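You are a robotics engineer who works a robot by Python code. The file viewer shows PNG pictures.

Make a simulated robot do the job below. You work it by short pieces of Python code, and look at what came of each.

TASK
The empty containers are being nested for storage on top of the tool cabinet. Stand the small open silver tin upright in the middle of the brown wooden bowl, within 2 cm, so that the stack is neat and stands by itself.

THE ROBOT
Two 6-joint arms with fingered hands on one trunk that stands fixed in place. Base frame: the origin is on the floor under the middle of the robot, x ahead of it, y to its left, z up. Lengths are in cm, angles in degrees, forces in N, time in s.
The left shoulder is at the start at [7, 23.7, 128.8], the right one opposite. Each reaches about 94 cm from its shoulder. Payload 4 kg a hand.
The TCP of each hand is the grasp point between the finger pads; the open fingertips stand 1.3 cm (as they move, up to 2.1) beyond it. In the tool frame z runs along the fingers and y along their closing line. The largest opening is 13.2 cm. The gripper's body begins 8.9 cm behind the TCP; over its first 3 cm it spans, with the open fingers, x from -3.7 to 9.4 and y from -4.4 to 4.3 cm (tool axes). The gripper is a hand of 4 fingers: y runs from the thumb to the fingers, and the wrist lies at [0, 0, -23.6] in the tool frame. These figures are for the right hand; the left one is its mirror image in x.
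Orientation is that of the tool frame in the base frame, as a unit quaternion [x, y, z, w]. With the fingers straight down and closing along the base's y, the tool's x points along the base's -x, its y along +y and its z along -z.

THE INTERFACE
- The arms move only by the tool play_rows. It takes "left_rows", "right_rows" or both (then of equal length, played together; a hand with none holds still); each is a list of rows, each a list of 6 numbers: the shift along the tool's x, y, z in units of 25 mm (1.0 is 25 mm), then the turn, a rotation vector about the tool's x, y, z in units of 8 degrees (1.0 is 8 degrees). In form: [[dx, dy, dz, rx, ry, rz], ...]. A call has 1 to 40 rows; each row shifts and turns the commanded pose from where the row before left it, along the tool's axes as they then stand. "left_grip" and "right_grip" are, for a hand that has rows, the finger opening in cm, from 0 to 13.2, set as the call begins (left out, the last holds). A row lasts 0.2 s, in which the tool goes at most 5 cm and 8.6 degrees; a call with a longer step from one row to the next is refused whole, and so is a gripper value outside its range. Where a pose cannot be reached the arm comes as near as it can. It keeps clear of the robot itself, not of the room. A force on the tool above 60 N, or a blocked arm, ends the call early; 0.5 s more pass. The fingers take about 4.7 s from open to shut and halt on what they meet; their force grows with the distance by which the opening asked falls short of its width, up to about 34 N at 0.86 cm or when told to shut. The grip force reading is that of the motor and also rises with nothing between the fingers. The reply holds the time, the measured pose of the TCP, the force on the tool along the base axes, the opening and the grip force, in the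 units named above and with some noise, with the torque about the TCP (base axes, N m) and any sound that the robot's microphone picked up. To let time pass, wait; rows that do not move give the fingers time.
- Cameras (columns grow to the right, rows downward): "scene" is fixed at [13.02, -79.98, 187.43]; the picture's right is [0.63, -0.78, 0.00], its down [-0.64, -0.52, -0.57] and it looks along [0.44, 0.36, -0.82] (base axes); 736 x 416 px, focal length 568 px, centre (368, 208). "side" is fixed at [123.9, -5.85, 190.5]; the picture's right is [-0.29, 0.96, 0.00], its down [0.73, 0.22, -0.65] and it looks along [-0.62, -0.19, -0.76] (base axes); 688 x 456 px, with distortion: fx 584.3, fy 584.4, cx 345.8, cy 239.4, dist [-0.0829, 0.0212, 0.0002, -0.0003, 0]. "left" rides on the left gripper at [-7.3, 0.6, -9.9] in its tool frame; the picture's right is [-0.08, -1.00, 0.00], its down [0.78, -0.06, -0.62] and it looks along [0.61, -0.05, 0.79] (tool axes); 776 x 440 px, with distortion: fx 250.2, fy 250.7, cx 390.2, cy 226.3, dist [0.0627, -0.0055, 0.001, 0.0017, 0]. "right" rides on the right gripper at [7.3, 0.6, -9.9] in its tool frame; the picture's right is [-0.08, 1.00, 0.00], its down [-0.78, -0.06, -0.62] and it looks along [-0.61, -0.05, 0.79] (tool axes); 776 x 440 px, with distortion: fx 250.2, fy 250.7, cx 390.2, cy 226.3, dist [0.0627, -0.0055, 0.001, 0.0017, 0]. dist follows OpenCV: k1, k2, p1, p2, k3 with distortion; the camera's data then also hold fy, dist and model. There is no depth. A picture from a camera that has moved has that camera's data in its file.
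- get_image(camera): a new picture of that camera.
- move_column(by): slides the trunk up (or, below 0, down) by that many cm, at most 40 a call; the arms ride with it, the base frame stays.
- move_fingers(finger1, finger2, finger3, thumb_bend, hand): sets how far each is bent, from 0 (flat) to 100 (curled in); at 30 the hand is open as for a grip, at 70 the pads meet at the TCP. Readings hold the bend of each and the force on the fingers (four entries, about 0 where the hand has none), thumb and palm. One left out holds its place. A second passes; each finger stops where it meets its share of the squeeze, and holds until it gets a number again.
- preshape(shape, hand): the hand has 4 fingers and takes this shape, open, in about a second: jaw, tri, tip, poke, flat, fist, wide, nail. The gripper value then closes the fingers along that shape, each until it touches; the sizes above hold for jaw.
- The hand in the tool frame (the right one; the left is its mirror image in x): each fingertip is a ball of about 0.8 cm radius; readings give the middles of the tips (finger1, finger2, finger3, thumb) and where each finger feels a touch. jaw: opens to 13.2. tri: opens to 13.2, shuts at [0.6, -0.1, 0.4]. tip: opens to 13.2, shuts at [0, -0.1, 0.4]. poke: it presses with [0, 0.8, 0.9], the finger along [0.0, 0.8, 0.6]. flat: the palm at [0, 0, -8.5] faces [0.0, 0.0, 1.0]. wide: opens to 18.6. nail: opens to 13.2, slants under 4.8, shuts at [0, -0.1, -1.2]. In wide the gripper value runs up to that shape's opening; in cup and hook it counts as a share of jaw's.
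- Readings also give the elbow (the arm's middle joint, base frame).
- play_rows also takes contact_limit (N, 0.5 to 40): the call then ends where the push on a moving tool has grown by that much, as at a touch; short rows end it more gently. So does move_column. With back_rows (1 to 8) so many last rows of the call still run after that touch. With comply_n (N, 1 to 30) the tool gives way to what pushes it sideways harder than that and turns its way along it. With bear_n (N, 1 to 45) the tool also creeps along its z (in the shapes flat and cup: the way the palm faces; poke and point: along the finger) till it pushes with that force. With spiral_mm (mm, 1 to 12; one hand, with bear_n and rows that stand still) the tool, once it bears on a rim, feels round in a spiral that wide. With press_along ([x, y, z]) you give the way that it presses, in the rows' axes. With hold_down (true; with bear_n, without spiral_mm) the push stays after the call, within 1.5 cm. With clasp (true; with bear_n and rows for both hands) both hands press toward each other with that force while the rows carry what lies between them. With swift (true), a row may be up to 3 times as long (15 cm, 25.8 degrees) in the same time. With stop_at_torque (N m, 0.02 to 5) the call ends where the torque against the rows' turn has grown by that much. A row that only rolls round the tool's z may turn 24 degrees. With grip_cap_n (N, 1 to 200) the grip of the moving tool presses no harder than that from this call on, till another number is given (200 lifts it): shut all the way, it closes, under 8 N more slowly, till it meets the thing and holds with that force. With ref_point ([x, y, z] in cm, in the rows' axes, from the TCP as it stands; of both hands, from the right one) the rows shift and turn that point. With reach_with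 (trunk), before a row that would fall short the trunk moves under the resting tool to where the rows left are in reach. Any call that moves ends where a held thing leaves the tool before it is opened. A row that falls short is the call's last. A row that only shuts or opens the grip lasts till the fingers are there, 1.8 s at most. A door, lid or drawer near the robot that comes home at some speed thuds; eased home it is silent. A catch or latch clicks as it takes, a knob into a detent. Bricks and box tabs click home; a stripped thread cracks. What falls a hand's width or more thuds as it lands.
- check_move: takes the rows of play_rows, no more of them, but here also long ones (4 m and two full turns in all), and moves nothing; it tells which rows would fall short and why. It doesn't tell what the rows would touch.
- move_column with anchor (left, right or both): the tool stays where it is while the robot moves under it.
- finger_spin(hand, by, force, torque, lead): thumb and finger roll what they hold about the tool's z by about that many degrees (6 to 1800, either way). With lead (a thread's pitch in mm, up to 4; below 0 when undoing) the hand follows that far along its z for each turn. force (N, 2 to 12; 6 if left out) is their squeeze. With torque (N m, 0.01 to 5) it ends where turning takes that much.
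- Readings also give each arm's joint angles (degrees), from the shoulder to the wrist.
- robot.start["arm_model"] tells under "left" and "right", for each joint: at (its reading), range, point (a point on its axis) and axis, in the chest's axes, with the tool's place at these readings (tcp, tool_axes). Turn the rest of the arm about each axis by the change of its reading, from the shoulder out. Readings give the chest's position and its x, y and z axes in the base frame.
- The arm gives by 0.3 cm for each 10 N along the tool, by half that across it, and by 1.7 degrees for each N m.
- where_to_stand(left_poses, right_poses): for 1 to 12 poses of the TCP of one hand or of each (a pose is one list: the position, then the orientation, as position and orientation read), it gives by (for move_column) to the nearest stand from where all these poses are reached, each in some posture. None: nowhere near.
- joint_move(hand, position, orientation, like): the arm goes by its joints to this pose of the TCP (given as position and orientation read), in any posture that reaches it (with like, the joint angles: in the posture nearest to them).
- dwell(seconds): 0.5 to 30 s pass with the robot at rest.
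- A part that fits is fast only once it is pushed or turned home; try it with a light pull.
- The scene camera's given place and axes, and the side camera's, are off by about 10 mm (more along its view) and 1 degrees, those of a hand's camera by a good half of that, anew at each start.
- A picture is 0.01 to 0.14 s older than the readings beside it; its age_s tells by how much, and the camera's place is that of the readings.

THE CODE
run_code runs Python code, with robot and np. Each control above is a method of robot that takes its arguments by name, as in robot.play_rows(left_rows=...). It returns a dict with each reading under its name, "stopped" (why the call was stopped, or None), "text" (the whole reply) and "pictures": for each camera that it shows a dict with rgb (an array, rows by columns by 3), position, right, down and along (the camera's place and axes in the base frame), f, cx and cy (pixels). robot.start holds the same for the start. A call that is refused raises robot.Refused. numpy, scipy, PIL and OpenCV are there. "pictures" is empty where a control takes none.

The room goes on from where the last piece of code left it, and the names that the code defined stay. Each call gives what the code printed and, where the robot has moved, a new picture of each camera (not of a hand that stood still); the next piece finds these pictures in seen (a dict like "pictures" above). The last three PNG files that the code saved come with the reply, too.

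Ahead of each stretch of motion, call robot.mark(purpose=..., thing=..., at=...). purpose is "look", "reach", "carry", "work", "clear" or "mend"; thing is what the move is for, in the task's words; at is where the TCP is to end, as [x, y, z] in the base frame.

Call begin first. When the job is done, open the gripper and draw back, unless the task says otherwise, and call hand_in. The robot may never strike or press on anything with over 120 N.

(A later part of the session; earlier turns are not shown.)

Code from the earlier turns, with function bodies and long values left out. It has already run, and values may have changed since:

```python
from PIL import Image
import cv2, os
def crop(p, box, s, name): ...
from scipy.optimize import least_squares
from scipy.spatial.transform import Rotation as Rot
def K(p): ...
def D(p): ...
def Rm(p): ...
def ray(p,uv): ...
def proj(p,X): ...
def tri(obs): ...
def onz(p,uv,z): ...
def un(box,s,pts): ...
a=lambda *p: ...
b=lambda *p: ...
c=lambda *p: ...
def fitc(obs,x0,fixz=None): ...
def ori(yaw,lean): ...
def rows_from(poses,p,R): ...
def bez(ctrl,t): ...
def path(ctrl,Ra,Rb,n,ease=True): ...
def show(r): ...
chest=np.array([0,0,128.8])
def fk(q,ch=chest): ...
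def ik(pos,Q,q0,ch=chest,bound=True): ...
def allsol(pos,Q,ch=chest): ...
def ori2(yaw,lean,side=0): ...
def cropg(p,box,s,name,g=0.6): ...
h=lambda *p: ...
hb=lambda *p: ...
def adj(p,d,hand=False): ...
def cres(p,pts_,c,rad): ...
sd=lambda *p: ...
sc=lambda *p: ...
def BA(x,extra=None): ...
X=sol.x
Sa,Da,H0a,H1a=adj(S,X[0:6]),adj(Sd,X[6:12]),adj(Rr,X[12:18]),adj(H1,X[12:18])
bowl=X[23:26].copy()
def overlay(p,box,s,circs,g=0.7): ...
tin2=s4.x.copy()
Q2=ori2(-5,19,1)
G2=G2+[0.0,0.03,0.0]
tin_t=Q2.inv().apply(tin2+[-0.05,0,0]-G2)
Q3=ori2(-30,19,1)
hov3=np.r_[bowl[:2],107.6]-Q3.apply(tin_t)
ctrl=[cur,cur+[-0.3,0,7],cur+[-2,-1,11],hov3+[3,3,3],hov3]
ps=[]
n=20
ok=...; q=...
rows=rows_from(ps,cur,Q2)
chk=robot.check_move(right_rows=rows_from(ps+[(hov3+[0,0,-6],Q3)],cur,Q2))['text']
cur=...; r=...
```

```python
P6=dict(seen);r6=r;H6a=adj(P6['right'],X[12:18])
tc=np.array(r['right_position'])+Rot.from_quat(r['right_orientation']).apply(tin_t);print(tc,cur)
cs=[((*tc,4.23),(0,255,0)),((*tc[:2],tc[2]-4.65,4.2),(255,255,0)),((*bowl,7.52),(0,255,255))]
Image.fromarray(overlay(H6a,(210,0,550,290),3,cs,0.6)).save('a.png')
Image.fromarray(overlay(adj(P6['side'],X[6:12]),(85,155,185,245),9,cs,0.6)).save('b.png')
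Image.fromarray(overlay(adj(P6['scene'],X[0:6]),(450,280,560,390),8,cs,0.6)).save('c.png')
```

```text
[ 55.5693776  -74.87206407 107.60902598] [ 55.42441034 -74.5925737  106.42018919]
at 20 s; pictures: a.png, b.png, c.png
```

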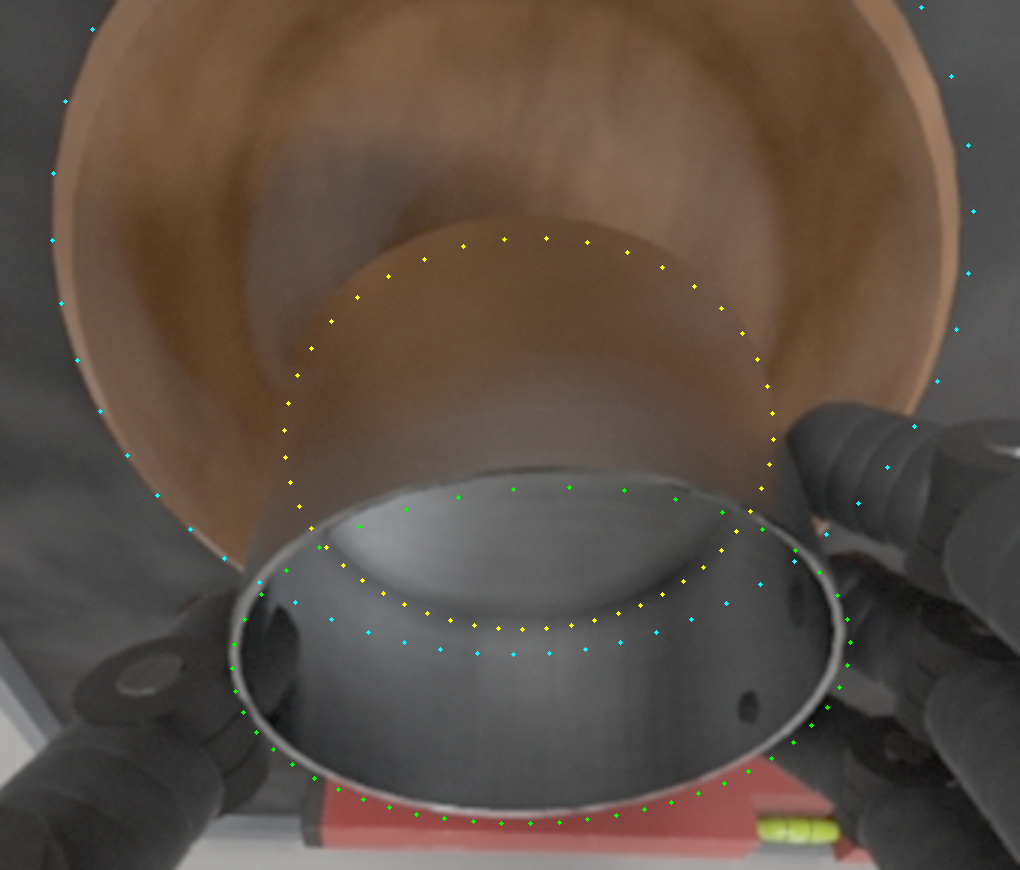

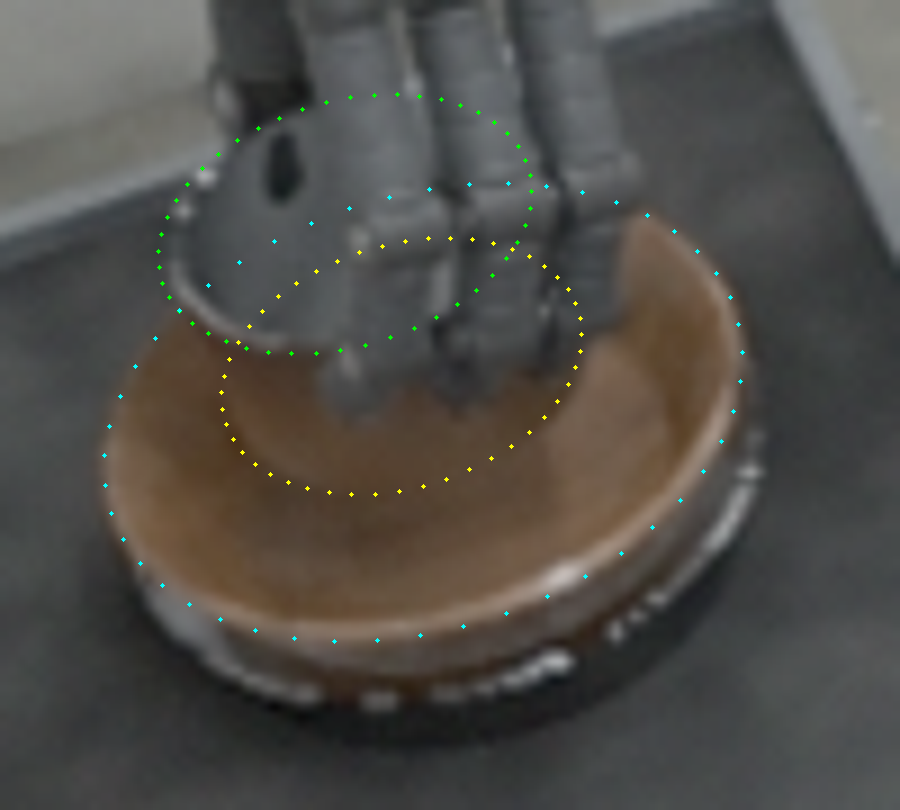

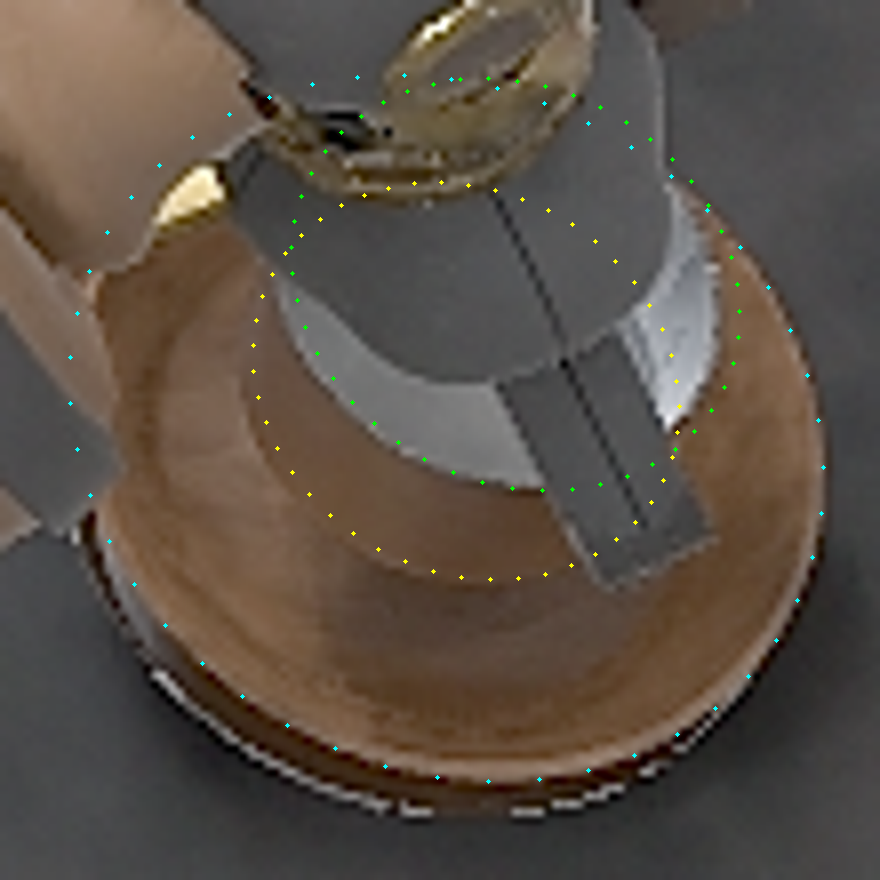

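```python
zs=np.cumsum([0.3]+[0.5]*6+[0.35,0.25]+[0.18]*13)
ps=[(cur+np.r_[np.array([0.1,-0.15])*min(1,z/2.5),-z],Q3) for z in zs]
print(ps[-1][0])
robot.mark(purpose='carry',thing='small open silver tin',at=[55.5,-74.75,101.6])
r=robot.play_rows(right_rows=rows_from(ps,cur,Q3),contact_limit=2.5);print(r['text'])
```

```text
[ 55.52441034 -74.7425737  100.18018919]
time: 23.7
left_position: [69.72, 23.79, 97.58]
left_orientation: [-0.001, 1.0, 0.0, 0.0]
left_contact_force: [0.7, 0.6, 0.2]
left_torque: [-0.02, 0.0, 0.01]
left_gripper_width: 13.17
left_grip_force: 0.1
left_shape: jaw
left_bend: [30.0, 30.0, 30.0, 30.0]
left_finger forces: [0.0, 0.1, 0.0, 0.0, 0.1, 0.0]
left_fingertips: [[-2.36, 7.45, 0.47], [0.06, 7.38, 0.5], [2.23, 7.4, 0.54], [-0.01, -7.56, 0.41]]
left_joint angles: [53.0, 0.0, 0.0, 61.7, 0.0, -114.7, 90.0]
left_elbow: [37.69, 24.06, 109.51]
right_position: [55.44, -74.76, 101.89]
right_orientation: [0.254, 0.953, -0.032, 0.162]
right_contact_force: [0.0, 0.0, -0.5]
right_torque: [0.0, 0.02, -0.02]
right_gripper_width: 7.18
right_grip_force: 9.1
right_shape: jaw
right_bend: [50.0, 48.0, 52.0, 46.0]
right_finger forces: [3.9, 3.6, 3.6, 0.0, 10.3, 0.0]
right_fingertips: [[2.3, 4.02, 0.48], [-0.01, 4.52, 0.46], [-2.32, 3.78, 0.51], [-0.04, -5.08, 0.35]]
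right_touch: [[2.28, 3.36, 0.56], [0.17, 3.99, 0.37], [-1.84, 3.32, 0.4], [0.15, -4.43, -0.02]]
right_joint angles: [35.1, 59.8, 0.0, 60.8, -132.2, 88.7, 93.7]
right_elbow: [19.92, -54.67, 115.93]
right joints allow a turn about the tool's z of: [70.0, -260.0]
trunk travel left (down, up): [-77.1, 16.9]
chest position: [-0.02, -0.07, 128.81]
chest axes: [[1.0, 0.0017, 0.0003], [-0.0017, 1.0, -0.0001], [-0.0003, 0.0001, 1.0]]
stopped in row 15 (right hand): the force on the tool changed by as much as was asked; the commanded pose now lies on the row's line, as far along as the tool got
at 24 s; pictures: scene, right, side
```

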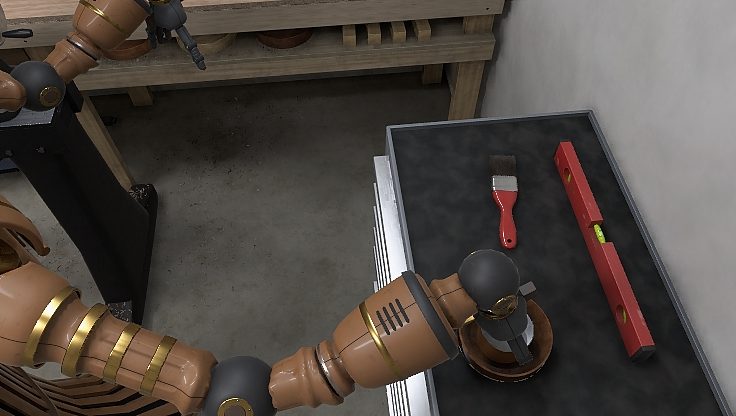

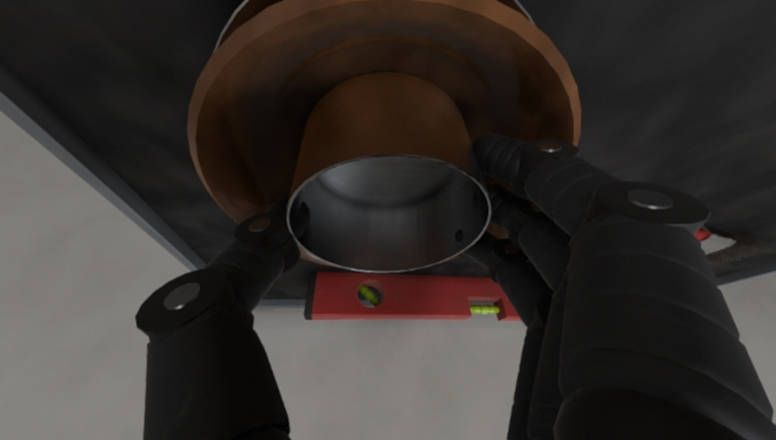

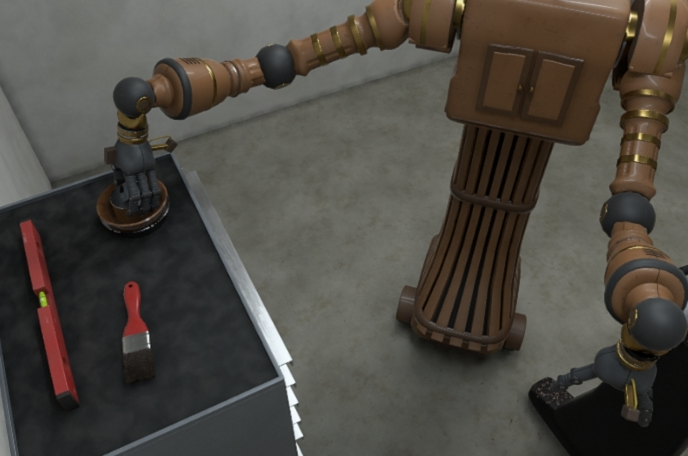

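```python
cur=np.array(r['right_position'])
robot.mark(purpose='clear',thing='small open silver tin',at=cur.round(2).tolist())
r=robot.play_rows(right_rows=[[0]*6],right_grip=8.8);show(r)
```

```text
stopped None
time 25.4
right_position [55.47, -74.81, 101.89]
right_orientation [0.255, 0.953, -0.032, 0.16]
right_contact_force [0.8, -1.0, 1.7]
right_mean force [0.05, -0.42, 0.68]
right_torque [-0.01, 0.0, 0.04]
right_gripper_width 8.7
right_grip_force 0.1
right_shape jaw
right_bend [43.0, 43.0, 44.0, 44.0]
right_finger forces [2.4, 0.0, 0.0, 0.0, 1.6, 0.0]
right_fingertips [[2.26, 5.18, 0.57], [0.01, 5.17, 0.5], [-2.31, 5.21, 0.52], [0.01, -5.32, 0.39]]
right_touch [[2.75, 5.83, 0.7], None, None, [0.57, -5.84, 1.37]]
right_joint angles [35.2, 59.8, 0.0, 60.9, -132.3, 88.8, 93.8]
right_elbow [19.92, -54.67, 115.93]
right joints allow a turn about the tool's z of [70.0, -260.0]
chest position [-0.15, 0.06, 128.79]
at 25 s; pictures: scene, right, side
```

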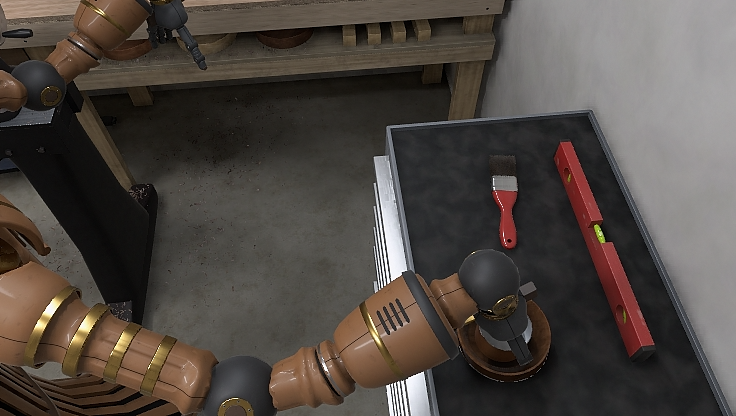

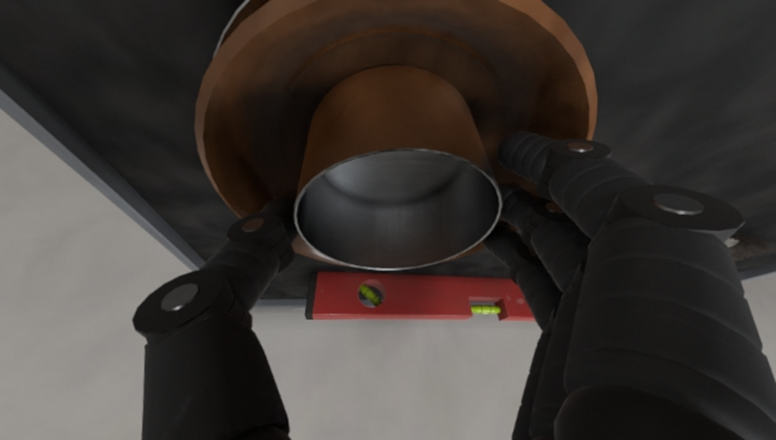

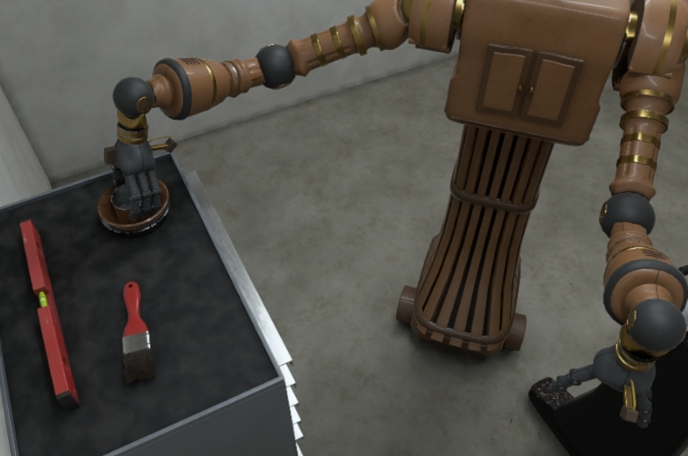

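```python
yt=Q3.as_matrix()[:,1]
ps=[(cur+yt*0.1*min(1,z/1.0)+[0,0,z],Q3) for z in [0.3,0.8,1.5,2.4,3.6]]
end=cur+np.array([-4,2.5,14])
robot.mark(purpose='clear',thing='small open silver tin',at=end.round(2).tolist())
r=robot.play_rows(right_rows=rows_from(ps,cur,Q3));cur=ps[-1][0];show(r)
if r['stopped'] is None and max(r['right_finger forces'])<0.5:
    ps=[(bez([cur,cur+[0,0,5],end],np.sin(np.pi/2*i/7)),Q3) for i in range(1,8)]
    r=robot.play_rows(right_rows=rows_from(ps,cur,Q3),right_grip=12.5);cur=end;show(r)
```

```text
stopped None
time 26.8
right_position [55.53, -74.7, 105.48]
right_orientation [0.255, 0.953, -0.032, 0.16]
right_contact_force [1.0, -0.8, 0.6]
right_torque [0.0, 0.02, -0.02]
right_gripper_width 8.86
right_grip_force 0.0
right_shape jaw
right_bend [43.0, 43.0, 44.0, 43.0]
right_finger forces [0.0, 0.1, 0.0, 0.1, 0.0, 0.0]
right_fingertips [[2.26, 5.18, 0.57], [0.01, 5.17, 0.5], [-2.31, 5.21, 0.52], [0.0, -5.48, 0.32]]
right_joint angles [38.6, 60.6, 0.0, 62.2, -133.0, 93.0, 94.0]
right_elbow [20.52, -54.83, 116.93]
right joints allow a turn about the tool's z of [70.0, -260.0]
chest position [-0.12, 0.08, 128.79]
stopped None
time 28.6
right_position [51.48, -72.42, 115.74]
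right_orientation [0.258, 0.952, -0.035, 0.161]
right_contact_force [-0.1, 0.4, 0.5]
right_torque [0.0, -0.01, -0.01]
right_gripper_width 12.5
right_grip_force 0.1
right_shape jaw
right_bend [32.0, 32.0, 32.0, 32.0]
right_finger forces [0.0, 0.1, 0.0, 0.0, 0.2, 0.1]
right_fingertips [[2.35, 6.98, 0.59], [-0.03, 7.02, 0.48], [-2.37, 6.98, 0.57], [-0.01, -7.35, 0.42]]
right_joint angles [38.6, 70.3, 0.0, 74.4, -123.0, 103.3, 101.6]
right_elbow [17.11, -57.24, 121.29]
right joints allow a turn about the tool's z of [70.0, -270.0]
chest position [-0.1, 0.07, 128.79]
at 29 s; pictures: scene, right, side
```

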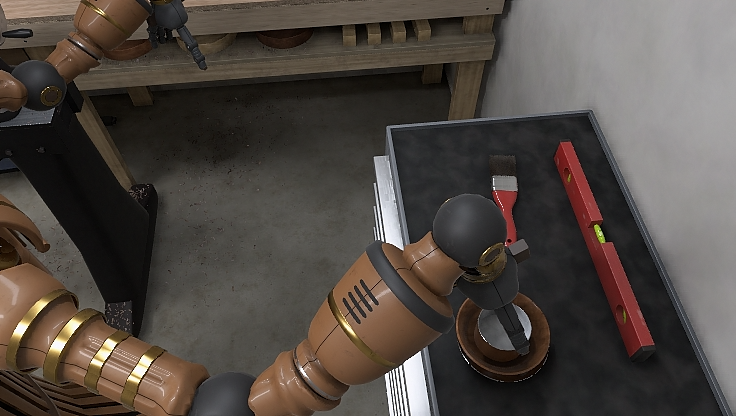

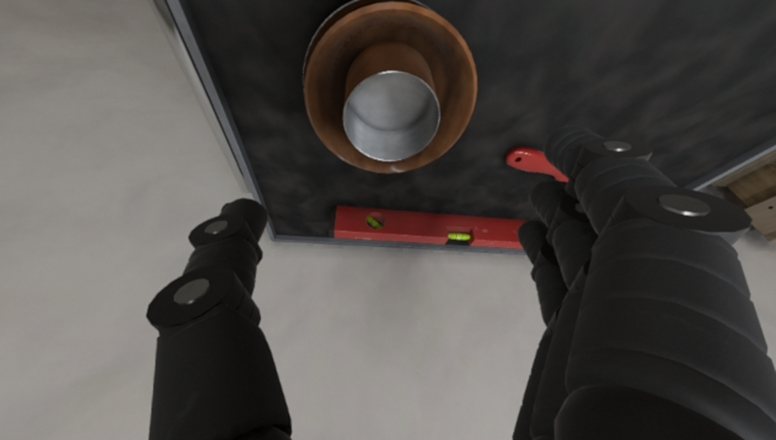

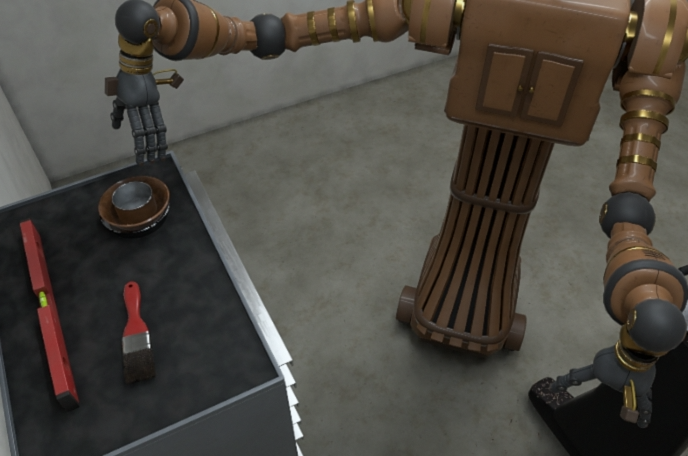

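```python
P7=dict(seen);H7a=adj(P7['right'],X[12:18])
cropg(P7['right'],(295,0,495,185),5,'a.png')
cropg(P7['side'],(90,168,180,245),10,'b.png')
cropg(P7['scene'],(450,280,560,390),8,'c.png')
```

```text
at 29 s; pictures: a.png, b.png, c.png
```

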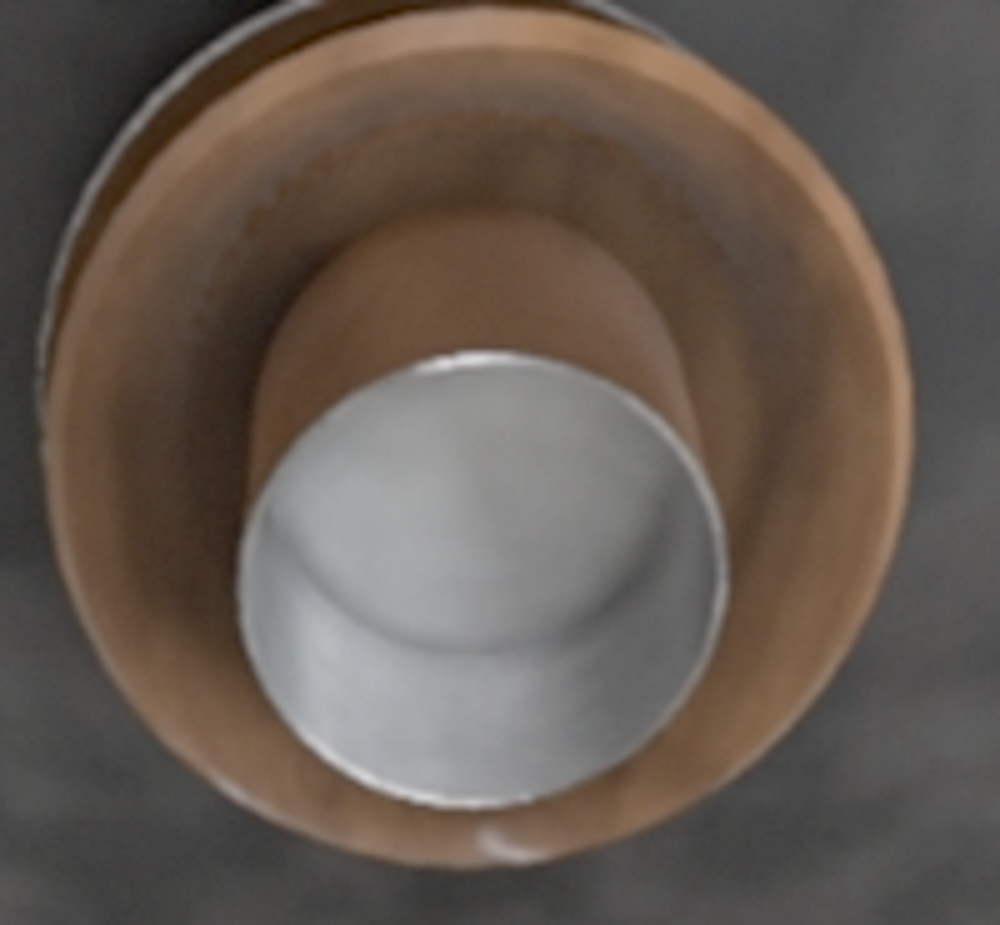

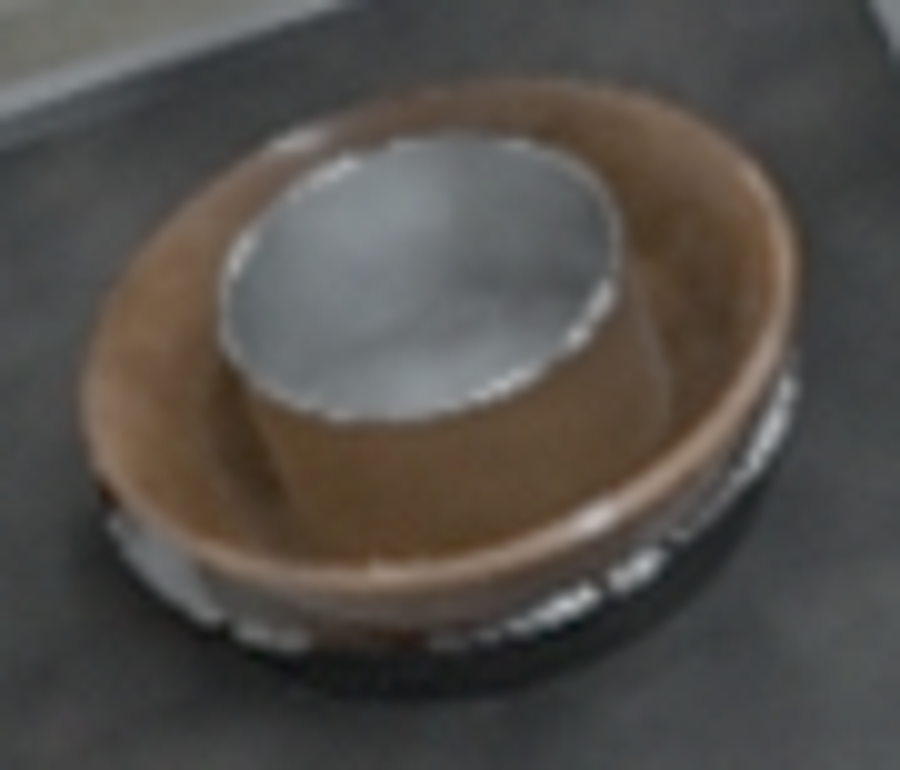

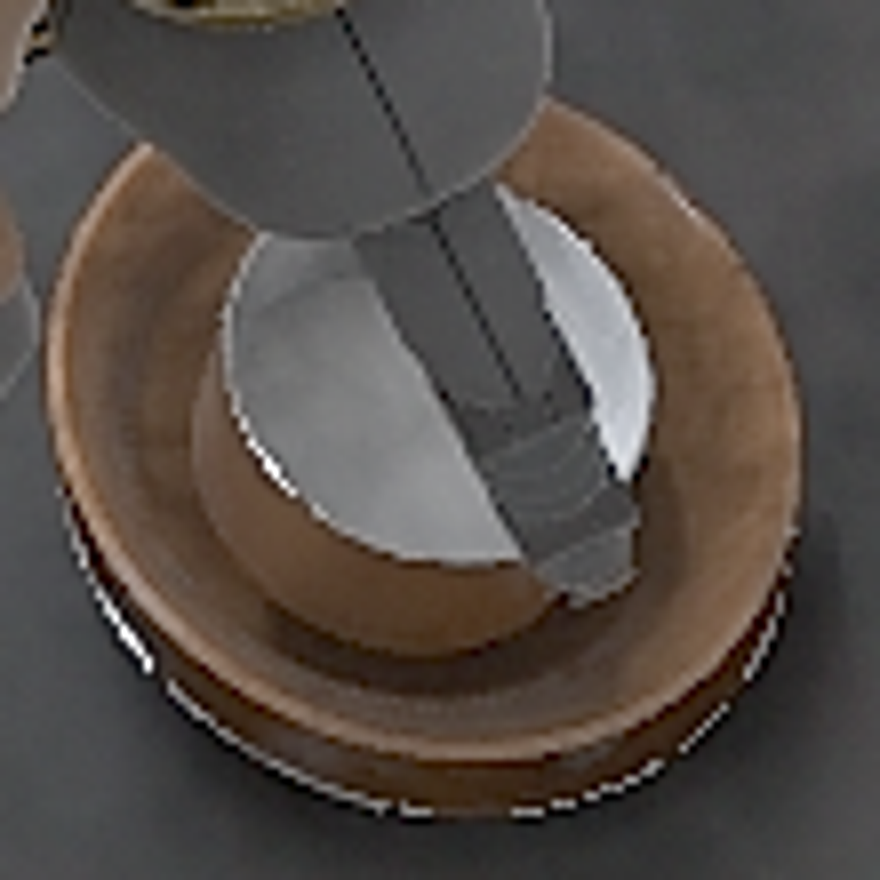

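```python
fh=lambda *p:un((295,0),5,p); fd=lambda *p:un((90,168),10,p); fs=lambda *p:un((450,280),8,p)
T=[(H7a,fh((237,590),(270,475),(360,387),(485,350),(610,378),(700,465),(730,575),(690,700),(600,778),(470,810),(345,778),(265,695))),
   (Da,fd((221,305),(250,225),(340,158),(450,133),(550,148),(612,205),(615,295),(560,362),(480,403),(380,421),(290,405),(240,365))),
   (Sa,fs((222,330),(240,260),(240,430),(300,505),(400,556),(490,565),(640,470),(657,390),(630,290),(560,215)))]
B=[(H7a,fh((45,450),(90,255),(220,95),(480,5),(700,60),(850,205),(914,420),(865,600),(720,780),(480,870),(250,812),(100,660))),
   (Da,fd((82,400),(125,270),(280,140),(520,76),(700,115),(785,205),(795,300),(720,440),(590,538),(400,590),(220,570),(115,490))),
   (Sa,fs((45,370),(70,240),(135,145),(75,520),(200,670),(350,745),(480,761),(640,722),(760,610),(803,440),(765,290),(680,185),(570,105)))]
Tb=[(H7a,fh((265,370),(320,270),(400,220),(480,207),(570,230),(650,300))),(Sa,fs((193,460),(225,555),(300,625),(420,658),(520,635)))]
out=[]
for nm,O,x0 in [('tin rim',T,[55,-75,103,4.2]),('bowl rim',B,[55,-75,101.4,7.5])]:
    s=least_squares(lambda x:np.concatenate([cres(p_,q_,x[:3],x[3]) for p_,q_ in O]),x0);print(nm,s.x.round(2),np.std(s.fun).round(2));out.append(s.x)
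s=least_squares(lambda x:np.concatenate([cres(p_,q_,np.r_[x[:2],out[0][2]-4.7],4.2) for p_,q_ in Tb]),[55,-75]);print('tin foot',s.x.round(2))
print('offset',np.linalg.norm(out[0][:2]-out[1][:2]).round(2),'tilt',np.degrees(np.linalg.norm(s.x-out[0][:2])/4.7).round(1))
d=robot.dwell(seconds=1.5);print('sound' in d['text'])
n_=robot.get_image(camera='right')['pictures']['right']['rgb']
g_=lambda im:cv2.cvtColor(im[0:185,295:495],cv2.COLOR_RGB2GRAY).astype(np.float32)
print(cv2.phaseCorrelate(g_(n_),g_(P7['right']['rgb'])))
```

```text
tin rim [ 55.37 -74.4  102.95   4.28] 0.52
bowl rim [ 55.36 -74.41 101.35   7.52] 0.71
tin foot [ 55.33 -74.45]
offset 0.02 tilt 0.8
False
((1.4408399183760707, -0.7283210277785344), 0.9518616942564646)
at 30 s; pictures: scene, side
```

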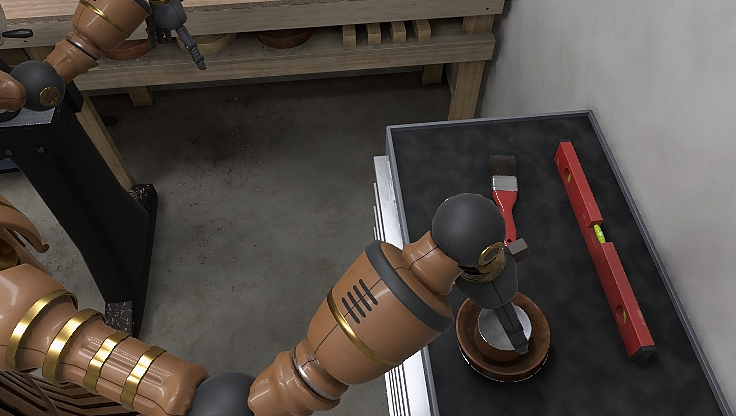

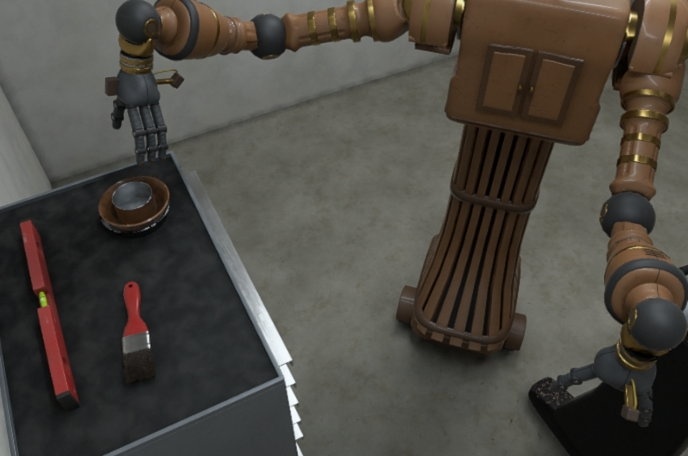

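Request:
hand_in()

```text
Handed in.
```

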